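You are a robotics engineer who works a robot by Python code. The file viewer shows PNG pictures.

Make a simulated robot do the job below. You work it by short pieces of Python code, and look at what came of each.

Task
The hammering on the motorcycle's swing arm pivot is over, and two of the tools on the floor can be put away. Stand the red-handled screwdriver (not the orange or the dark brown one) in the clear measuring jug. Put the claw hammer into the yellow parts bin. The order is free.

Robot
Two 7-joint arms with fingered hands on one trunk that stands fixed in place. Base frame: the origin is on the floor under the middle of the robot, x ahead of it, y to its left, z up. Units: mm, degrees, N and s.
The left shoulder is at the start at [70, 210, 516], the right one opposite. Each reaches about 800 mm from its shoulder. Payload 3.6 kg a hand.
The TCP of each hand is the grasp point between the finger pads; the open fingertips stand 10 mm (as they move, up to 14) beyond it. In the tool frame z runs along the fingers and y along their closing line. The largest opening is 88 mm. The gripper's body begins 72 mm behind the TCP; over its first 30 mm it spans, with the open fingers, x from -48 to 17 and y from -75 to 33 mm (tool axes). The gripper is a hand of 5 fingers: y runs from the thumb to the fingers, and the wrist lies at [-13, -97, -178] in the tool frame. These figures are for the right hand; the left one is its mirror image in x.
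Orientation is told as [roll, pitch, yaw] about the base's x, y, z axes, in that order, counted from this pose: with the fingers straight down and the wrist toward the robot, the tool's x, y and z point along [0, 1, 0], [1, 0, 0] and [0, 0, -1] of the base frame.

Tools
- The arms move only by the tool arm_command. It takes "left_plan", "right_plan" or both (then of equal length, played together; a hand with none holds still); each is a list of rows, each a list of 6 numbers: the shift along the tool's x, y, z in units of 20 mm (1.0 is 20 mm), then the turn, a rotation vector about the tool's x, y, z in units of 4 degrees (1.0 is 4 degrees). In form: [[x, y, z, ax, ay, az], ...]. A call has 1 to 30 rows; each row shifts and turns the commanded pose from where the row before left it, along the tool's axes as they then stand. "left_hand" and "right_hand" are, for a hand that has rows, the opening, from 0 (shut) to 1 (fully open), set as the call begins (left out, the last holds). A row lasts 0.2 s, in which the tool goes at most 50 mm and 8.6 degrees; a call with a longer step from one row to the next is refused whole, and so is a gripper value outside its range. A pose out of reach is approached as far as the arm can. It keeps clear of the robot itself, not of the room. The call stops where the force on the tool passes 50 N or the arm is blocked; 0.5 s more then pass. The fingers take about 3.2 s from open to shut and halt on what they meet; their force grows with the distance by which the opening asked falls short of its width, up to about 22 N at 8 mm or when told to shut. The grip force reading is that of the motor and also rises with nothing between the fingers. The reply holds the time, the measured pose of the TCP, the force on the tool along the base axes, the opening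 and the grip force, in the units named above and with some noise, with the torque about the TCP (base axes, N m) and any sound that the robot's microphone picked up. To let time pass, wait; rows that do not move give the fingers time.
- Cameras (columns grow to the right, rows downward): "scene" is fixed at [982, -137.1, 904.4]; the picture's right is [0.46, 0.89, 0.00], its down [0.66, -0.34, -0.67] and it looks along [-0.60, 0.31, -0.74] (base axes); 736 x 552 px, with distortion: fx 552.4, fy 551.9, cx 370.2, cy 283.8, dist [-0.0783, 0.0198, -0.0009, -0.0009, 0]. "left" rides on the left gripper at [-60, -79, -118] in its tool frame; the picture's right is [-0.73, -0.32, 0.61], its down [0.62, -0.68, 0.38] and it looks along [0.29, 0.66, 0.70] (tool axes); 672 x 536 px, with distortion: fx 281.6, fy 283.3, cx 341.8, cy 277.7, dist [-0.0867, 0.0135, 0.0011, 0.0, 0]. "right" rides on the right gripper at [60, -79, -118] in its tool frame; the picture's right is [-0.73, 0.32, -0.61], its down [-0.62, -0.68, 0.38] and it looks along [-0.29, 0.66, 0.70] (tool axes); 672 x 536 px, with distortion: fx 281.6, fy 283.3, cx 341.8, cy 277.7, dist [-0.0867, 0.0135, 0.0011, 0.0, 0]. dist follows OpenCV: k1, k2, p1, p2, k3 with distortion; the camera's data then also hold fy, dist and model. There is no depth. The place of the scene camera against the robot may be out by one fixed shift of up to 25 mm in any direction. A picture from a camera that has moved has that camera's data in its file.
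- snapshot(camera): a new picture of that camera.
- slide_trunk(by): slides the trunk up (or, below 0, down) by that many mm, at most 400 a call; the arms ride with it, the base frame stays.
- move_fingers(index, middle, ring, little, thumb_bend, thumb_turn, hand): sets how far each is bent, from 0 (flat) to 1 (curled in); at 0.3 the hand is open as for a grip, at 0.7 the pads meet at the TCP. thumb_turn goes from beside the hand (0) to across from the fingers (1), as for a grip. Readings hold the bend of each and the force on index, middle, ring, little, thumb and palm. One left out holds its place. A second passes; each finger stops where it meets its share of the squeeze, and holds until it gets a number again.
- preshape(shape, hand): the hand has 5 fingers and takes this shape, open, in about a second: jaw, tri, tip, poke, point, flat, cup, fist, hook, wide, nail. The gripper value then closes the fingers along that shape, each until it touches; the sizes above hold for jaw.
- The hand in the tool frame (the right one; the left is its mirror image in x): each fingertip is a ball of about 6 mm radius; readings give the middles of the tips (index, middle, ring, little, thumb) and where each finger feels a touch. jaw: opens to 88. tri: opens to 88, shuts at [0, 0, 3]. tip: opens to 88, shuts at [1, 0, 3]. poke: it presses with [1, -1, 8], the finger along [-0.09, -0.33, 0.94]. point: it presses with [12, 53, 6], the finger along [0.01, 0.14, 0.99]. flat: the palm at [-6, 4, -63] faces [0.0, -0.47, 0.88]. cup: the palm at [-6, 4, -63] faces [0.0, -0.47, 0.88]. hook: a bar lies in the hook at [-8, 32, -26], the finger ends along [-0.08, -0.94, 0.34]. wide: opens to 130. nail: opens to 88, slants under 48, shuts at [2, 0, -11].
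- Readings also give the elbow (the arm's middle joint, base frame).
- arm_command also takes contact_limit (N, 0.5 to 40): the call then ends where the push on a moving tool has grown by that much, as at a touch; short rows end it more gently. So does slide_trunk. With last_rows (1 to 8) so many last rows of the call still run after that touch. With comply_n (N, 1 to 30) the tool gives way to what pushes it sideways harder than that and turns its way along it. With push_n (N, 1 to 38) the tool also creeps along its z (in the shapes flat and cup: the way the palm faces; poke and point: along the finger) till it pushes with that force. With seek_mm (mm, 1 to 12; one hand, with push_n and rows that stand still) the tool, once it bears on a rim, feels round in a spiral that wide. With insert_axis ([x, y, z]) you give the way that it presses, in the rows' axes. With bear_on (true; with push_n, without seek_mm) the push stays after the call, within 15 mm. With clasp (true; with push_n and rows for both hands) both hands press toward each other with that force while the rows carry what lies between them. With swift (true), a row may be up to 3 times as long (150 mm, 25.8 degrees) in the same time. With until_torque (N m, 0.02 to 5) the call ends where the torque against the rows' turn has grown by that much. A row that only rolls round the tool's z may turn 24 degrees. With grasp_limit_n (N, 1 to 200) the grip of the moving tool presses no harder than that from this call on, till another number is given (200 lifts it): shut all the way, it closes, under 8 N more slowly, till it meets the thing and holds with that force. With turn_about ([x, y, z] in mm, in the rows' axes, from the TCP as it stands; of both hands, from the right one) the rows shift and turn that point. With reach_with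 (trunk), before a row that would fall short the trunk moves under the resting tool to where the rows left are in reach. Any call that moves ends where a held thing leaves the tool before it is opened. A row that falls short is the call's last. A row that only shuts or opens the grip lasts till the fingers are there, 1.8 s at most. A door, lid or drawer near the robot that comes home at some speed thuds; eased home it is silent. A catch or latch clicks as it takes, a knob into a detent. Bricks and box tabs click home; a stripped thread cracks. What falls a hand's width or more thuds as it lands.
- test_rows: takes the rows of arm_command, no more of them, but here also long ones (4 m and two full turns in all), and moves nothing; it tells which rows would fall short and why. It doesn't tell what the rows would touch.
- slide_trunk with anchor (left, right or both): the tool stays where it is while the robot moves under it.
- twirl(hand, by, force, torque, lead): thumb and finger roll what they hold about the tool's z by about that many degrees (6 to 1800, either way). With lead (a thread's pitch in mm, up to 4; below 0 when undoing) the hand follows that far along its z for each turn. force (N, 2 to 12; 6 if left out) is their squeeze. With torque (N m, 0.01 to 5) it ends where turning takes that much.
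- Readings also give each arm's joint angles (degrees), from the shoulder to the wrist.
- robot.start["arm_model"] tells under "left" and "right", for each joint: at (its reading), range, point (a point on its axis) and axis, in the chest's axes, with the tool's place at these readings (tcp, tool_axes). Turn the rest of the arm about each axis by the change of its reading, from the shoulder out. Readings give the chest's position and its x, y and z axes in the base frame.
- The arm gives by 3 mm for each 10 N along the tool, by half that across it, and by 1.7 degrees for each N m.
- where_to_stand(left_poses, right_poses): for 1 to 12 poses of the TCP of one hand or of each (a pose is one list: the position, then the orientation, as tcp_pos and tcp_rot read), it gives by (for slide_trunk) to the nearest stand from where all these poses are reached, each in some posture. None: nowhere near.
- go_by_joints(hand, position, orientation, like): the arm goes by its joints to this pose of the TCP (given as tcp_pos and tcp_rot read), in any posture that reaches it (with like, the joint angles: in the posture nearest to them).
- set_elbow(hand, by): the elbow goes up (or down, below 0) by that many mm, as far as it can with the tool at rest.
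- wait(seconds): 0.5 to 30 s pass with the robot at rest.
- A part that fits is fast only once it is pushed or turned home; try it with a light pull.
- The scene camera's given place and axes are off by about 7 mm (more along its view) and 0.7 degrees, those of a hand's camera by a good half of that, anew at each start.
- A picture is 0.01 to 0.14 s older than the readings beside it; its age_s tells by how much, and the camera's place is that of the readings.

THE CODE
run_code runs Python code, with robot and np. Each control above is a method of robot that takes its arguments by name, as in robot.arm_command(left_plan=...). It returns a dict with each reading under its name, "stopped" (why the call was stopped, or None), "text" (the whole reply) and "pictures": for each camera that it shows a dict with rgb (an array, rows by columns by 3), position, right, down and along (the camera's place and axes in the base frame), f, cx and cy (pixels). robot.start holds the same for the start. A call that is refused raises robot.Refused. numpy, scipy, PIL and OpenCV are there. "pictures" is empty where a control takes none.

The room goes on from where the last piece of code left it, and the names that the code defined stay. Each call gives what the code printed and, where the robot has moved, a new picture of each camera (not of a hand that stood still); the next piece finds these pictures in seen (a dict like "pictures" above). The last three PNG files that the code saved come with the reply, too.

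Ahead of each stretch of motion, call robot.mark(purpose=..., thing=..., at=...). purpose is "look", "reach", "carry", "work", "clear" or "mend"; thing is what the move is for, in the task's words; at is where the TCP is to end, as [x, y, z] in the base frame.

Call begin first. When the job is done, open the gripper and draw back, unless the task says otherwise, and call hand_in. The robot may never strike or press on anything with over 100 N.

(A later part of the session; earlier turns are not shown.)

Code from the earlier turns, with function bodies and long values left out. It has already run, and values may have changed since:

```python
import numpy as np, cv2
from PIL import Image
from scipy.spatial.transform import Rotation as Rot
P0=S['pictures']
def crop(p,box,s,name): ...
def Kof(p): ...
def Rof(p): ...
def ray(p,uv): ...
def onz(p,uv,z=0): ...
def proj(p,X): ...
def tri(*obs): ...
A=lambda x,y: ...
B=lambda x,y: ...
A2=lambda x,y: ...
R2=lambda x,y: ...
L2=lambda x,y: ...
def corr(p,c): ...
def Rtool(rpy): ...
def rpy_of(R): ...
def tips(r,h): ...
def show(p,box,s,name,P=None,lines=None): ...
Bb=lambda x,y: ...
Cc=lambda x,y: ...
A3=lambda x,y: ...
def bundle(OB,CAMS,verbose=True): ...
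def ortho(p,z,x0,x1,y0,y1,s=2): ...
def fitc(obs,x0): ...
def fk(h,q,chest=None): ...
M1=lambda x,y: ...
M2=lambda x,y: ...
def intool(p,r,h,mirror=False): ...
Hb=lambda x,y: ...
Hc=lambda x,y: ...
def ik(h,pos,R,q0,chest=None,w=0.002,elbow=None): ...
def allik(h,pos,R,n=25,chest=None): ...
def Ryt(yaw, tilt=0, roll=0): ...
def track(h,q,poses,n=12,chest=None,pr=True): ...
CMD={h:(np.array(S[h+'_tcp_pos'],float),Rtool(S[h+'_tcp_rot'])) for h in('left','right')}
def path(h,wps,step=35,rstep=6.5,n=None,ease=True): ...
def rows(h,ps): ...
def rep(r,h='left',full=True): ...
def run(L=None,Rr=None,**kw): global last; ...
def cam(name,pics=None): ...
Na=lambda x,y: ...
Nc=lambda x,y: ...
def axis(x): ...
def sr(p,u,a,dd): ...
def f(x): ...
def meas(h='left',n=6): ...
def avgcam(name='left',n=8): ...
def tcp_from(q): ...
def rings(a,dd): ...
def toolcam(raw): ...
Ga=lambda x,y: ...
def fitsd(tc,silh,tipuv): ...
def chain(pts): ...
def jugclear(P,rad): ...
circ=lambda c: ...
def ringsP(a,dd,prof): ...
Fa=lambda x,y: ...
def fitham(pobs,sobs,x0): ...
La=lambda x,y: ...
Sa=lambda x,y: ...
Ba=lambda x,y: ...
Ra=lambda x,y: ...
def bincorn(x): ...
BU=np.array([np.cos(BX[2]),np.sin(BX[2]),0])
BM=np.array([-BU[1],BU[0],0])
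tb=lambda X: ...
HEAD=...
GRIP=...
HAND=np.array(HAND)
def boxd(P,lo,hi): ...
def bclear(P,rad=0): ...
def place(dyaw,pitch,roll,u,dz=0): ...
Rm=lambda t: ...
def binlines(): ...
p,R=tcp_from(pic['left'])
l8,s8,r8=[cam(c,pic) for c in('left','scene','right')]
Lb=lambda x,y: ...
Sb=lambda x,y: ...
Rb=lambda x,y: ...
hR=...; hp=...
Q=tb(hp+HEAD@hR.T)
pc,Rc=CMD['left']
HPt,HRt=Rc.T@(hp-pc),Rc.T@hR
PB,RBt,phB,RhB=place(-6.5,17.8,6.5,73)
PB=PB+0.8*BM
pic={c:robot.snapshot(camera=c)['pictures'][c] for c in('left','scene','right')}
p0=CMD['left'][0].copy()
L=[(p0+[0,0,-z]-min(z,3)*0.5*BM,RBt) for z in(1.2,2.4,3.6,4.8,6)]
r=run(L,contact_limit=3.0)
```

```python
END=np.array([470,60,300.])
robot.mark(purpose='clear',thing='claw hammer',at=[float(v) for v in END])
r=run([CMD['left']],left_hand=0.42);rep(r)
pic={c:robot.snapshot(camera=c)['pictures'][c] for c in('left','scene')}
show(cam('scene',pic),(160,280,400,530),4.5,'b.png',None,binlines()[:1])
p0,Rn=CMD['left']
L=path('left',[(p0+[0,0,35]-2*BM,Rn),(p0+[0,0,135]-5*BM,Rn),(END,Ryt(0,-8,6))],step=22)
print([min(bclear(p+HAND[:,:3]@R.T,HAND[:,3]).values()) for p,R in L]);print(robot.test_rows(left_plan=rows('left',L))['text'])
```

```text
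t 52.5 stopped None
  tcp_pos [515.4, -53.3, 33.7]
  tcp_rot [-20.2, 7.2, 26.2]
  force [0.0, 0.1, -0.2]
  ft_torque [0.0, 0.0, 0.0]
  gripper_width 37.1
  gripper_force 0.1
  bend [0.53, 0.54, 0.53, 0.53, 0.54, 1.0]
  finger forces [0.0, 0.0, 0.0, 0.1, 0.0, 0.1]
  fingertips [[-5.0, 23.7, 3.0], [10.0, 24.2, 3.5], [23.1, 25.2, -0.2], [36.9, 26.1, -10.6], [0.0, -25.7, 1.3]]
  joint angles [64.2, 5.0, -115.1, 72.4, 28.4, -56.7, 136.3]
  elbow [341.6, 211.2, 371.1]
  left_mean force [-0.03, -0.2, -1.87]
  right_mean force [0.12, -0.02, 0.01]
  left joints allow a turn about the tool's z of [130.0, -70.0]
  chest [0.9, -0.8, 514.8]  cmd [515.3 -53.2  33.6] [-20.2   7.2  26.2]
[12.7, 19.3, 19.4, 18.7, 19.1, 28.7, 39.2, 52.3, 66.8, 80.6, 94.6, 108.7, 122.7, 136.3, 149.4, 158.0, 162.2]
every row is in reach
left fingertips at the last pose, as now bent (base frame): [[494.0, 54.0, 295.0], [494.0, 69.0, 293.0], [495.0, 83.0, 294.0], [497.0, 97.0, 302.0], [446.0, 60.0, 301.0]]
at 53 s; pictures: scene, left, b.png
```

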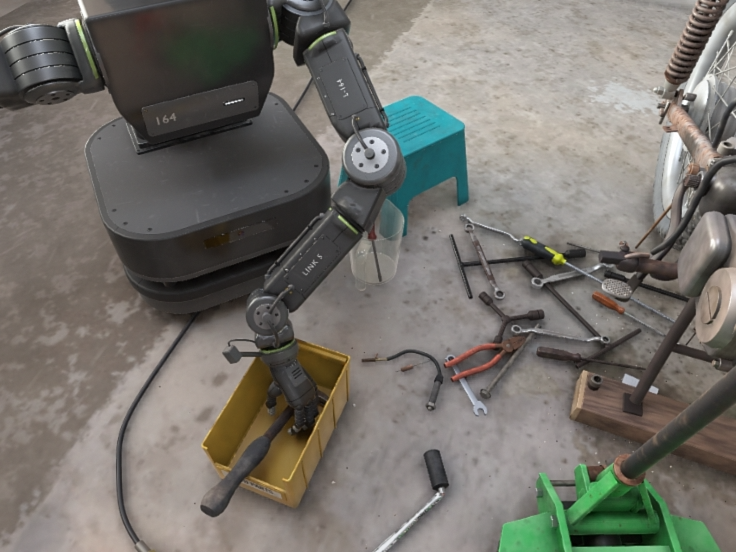

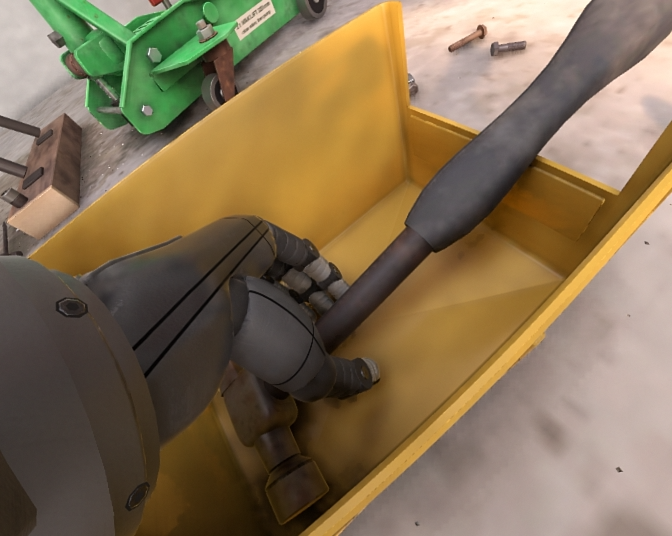

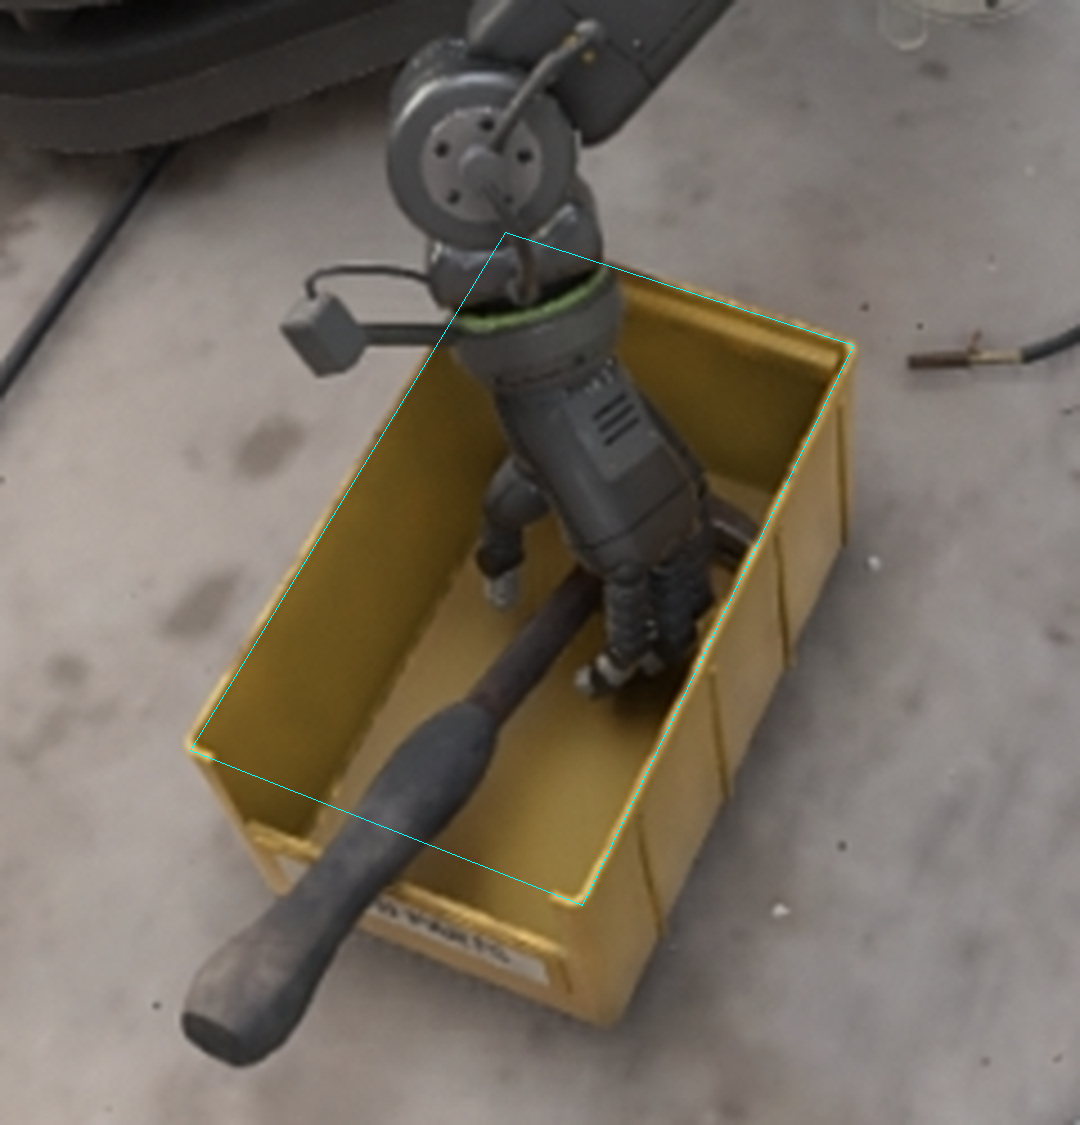

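```python
r=run(L,left_hand=1.0);rep(r)
pic={c:robot.snapshot(camera=c)['pictures'][c] for c in('left','scene')}
a=P0['scene']['rgb'].astype(float);b=pic['scene']['rgb'].astype(float);b2=b*np.median(a)/np.median(b)
df=np.clip(np.abs(cv2.GaussianBlur(a,(3,3),0)-cv2.GaussianBlur(b2,(3,3),0))*4,0,255).astype(np.uint8)
Image.fromarray(df).resize((1104,828)).save('a.png')
crop(pic['scene'],(170,170,520,540),3,'b.png')
```

```text
t 56.7 stopped None
  tcp_pos [472.2, 61.0, 299.3]
  tcp_rot [-8.1, 5.9, -0.1]
  force [0.7, -0.1, 1.3]
  ft_torque [-0.03, 0.01, -0.02]
  gripper_width 83.3
  gripper_force 0.1
  bend [0.3, 0.3, 0.3, 0.3, 0.34, 0.98]
  finger forces [0.1, 0.0, 0.0, 0.1, 0.0, 0.1]
  fingertips [[-4.4, 49.7, 2.3], [10.0, 49.9, 3.3], [23.0, 49.4, -0.2], [37.8, 48.2, -16.3], [-0.6, -49.5, 1.1]]
  joint angles [101.4, 37.1, -108.6, 121.7, 58.9, -67.4, 96.6]
  elbow [328.4, 371.2, 556.6]
  left joints allow a turn about the tool's z of [50.0, -100.0]
  chest [1.0, -1.6, 513.4]  cmd [470.  60. 300.] [-8.  6.  0.]
at 57 s; pictures: scene, left, a.png, b.png
```

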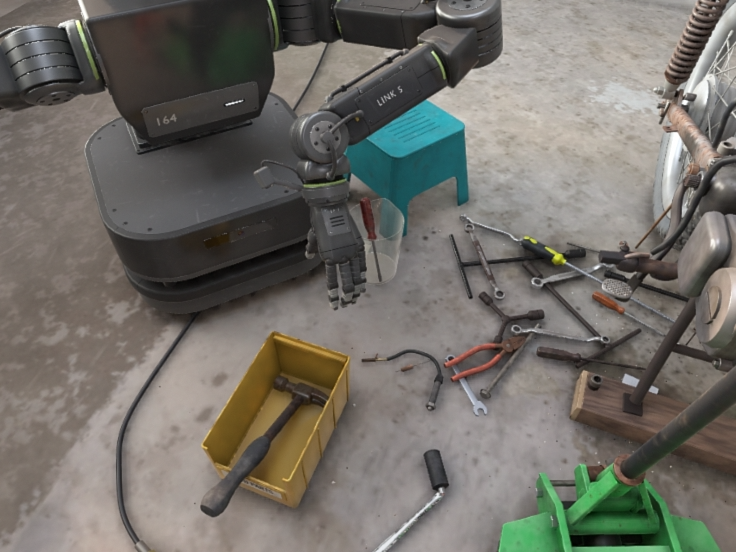

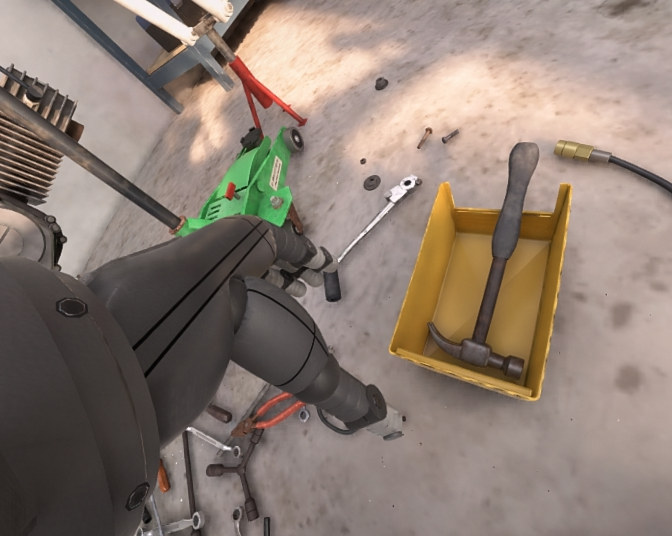

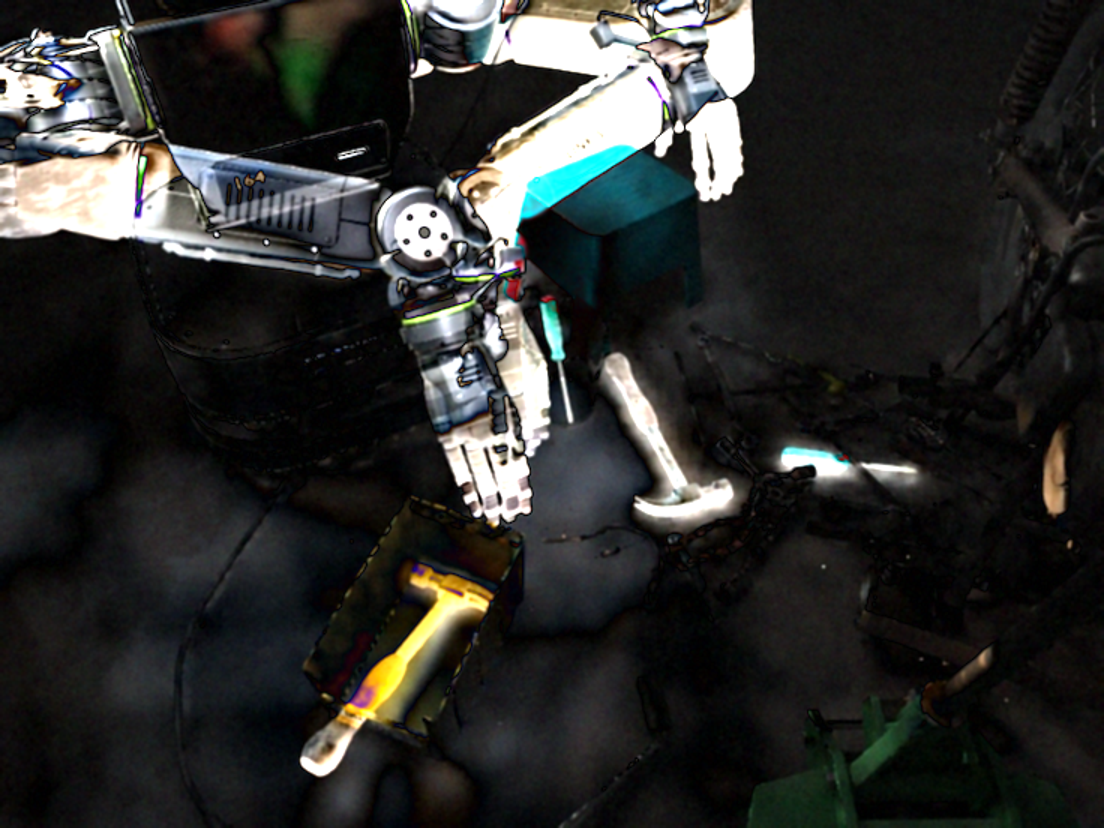

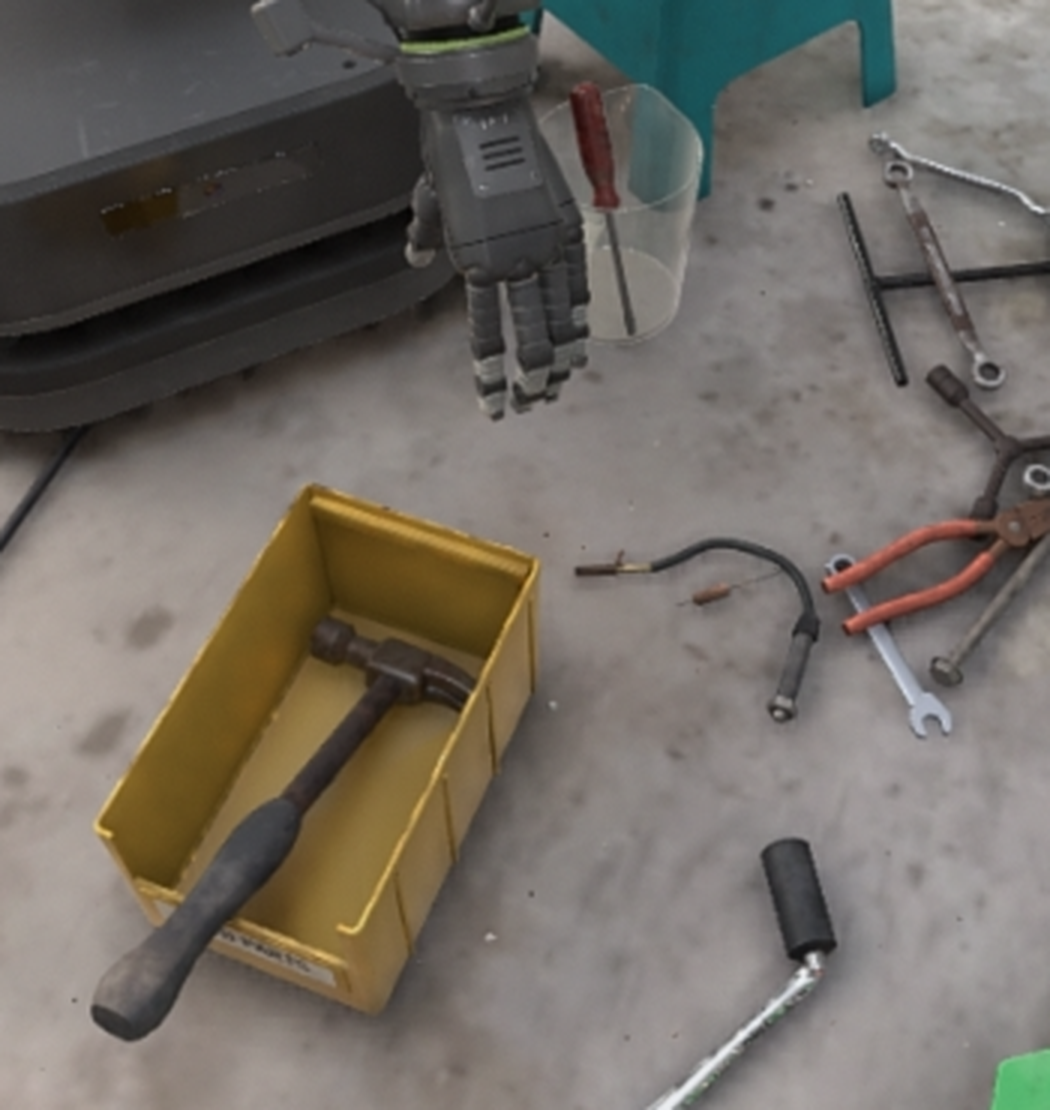

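Request:
hand_in()

```text
Handed in.
```

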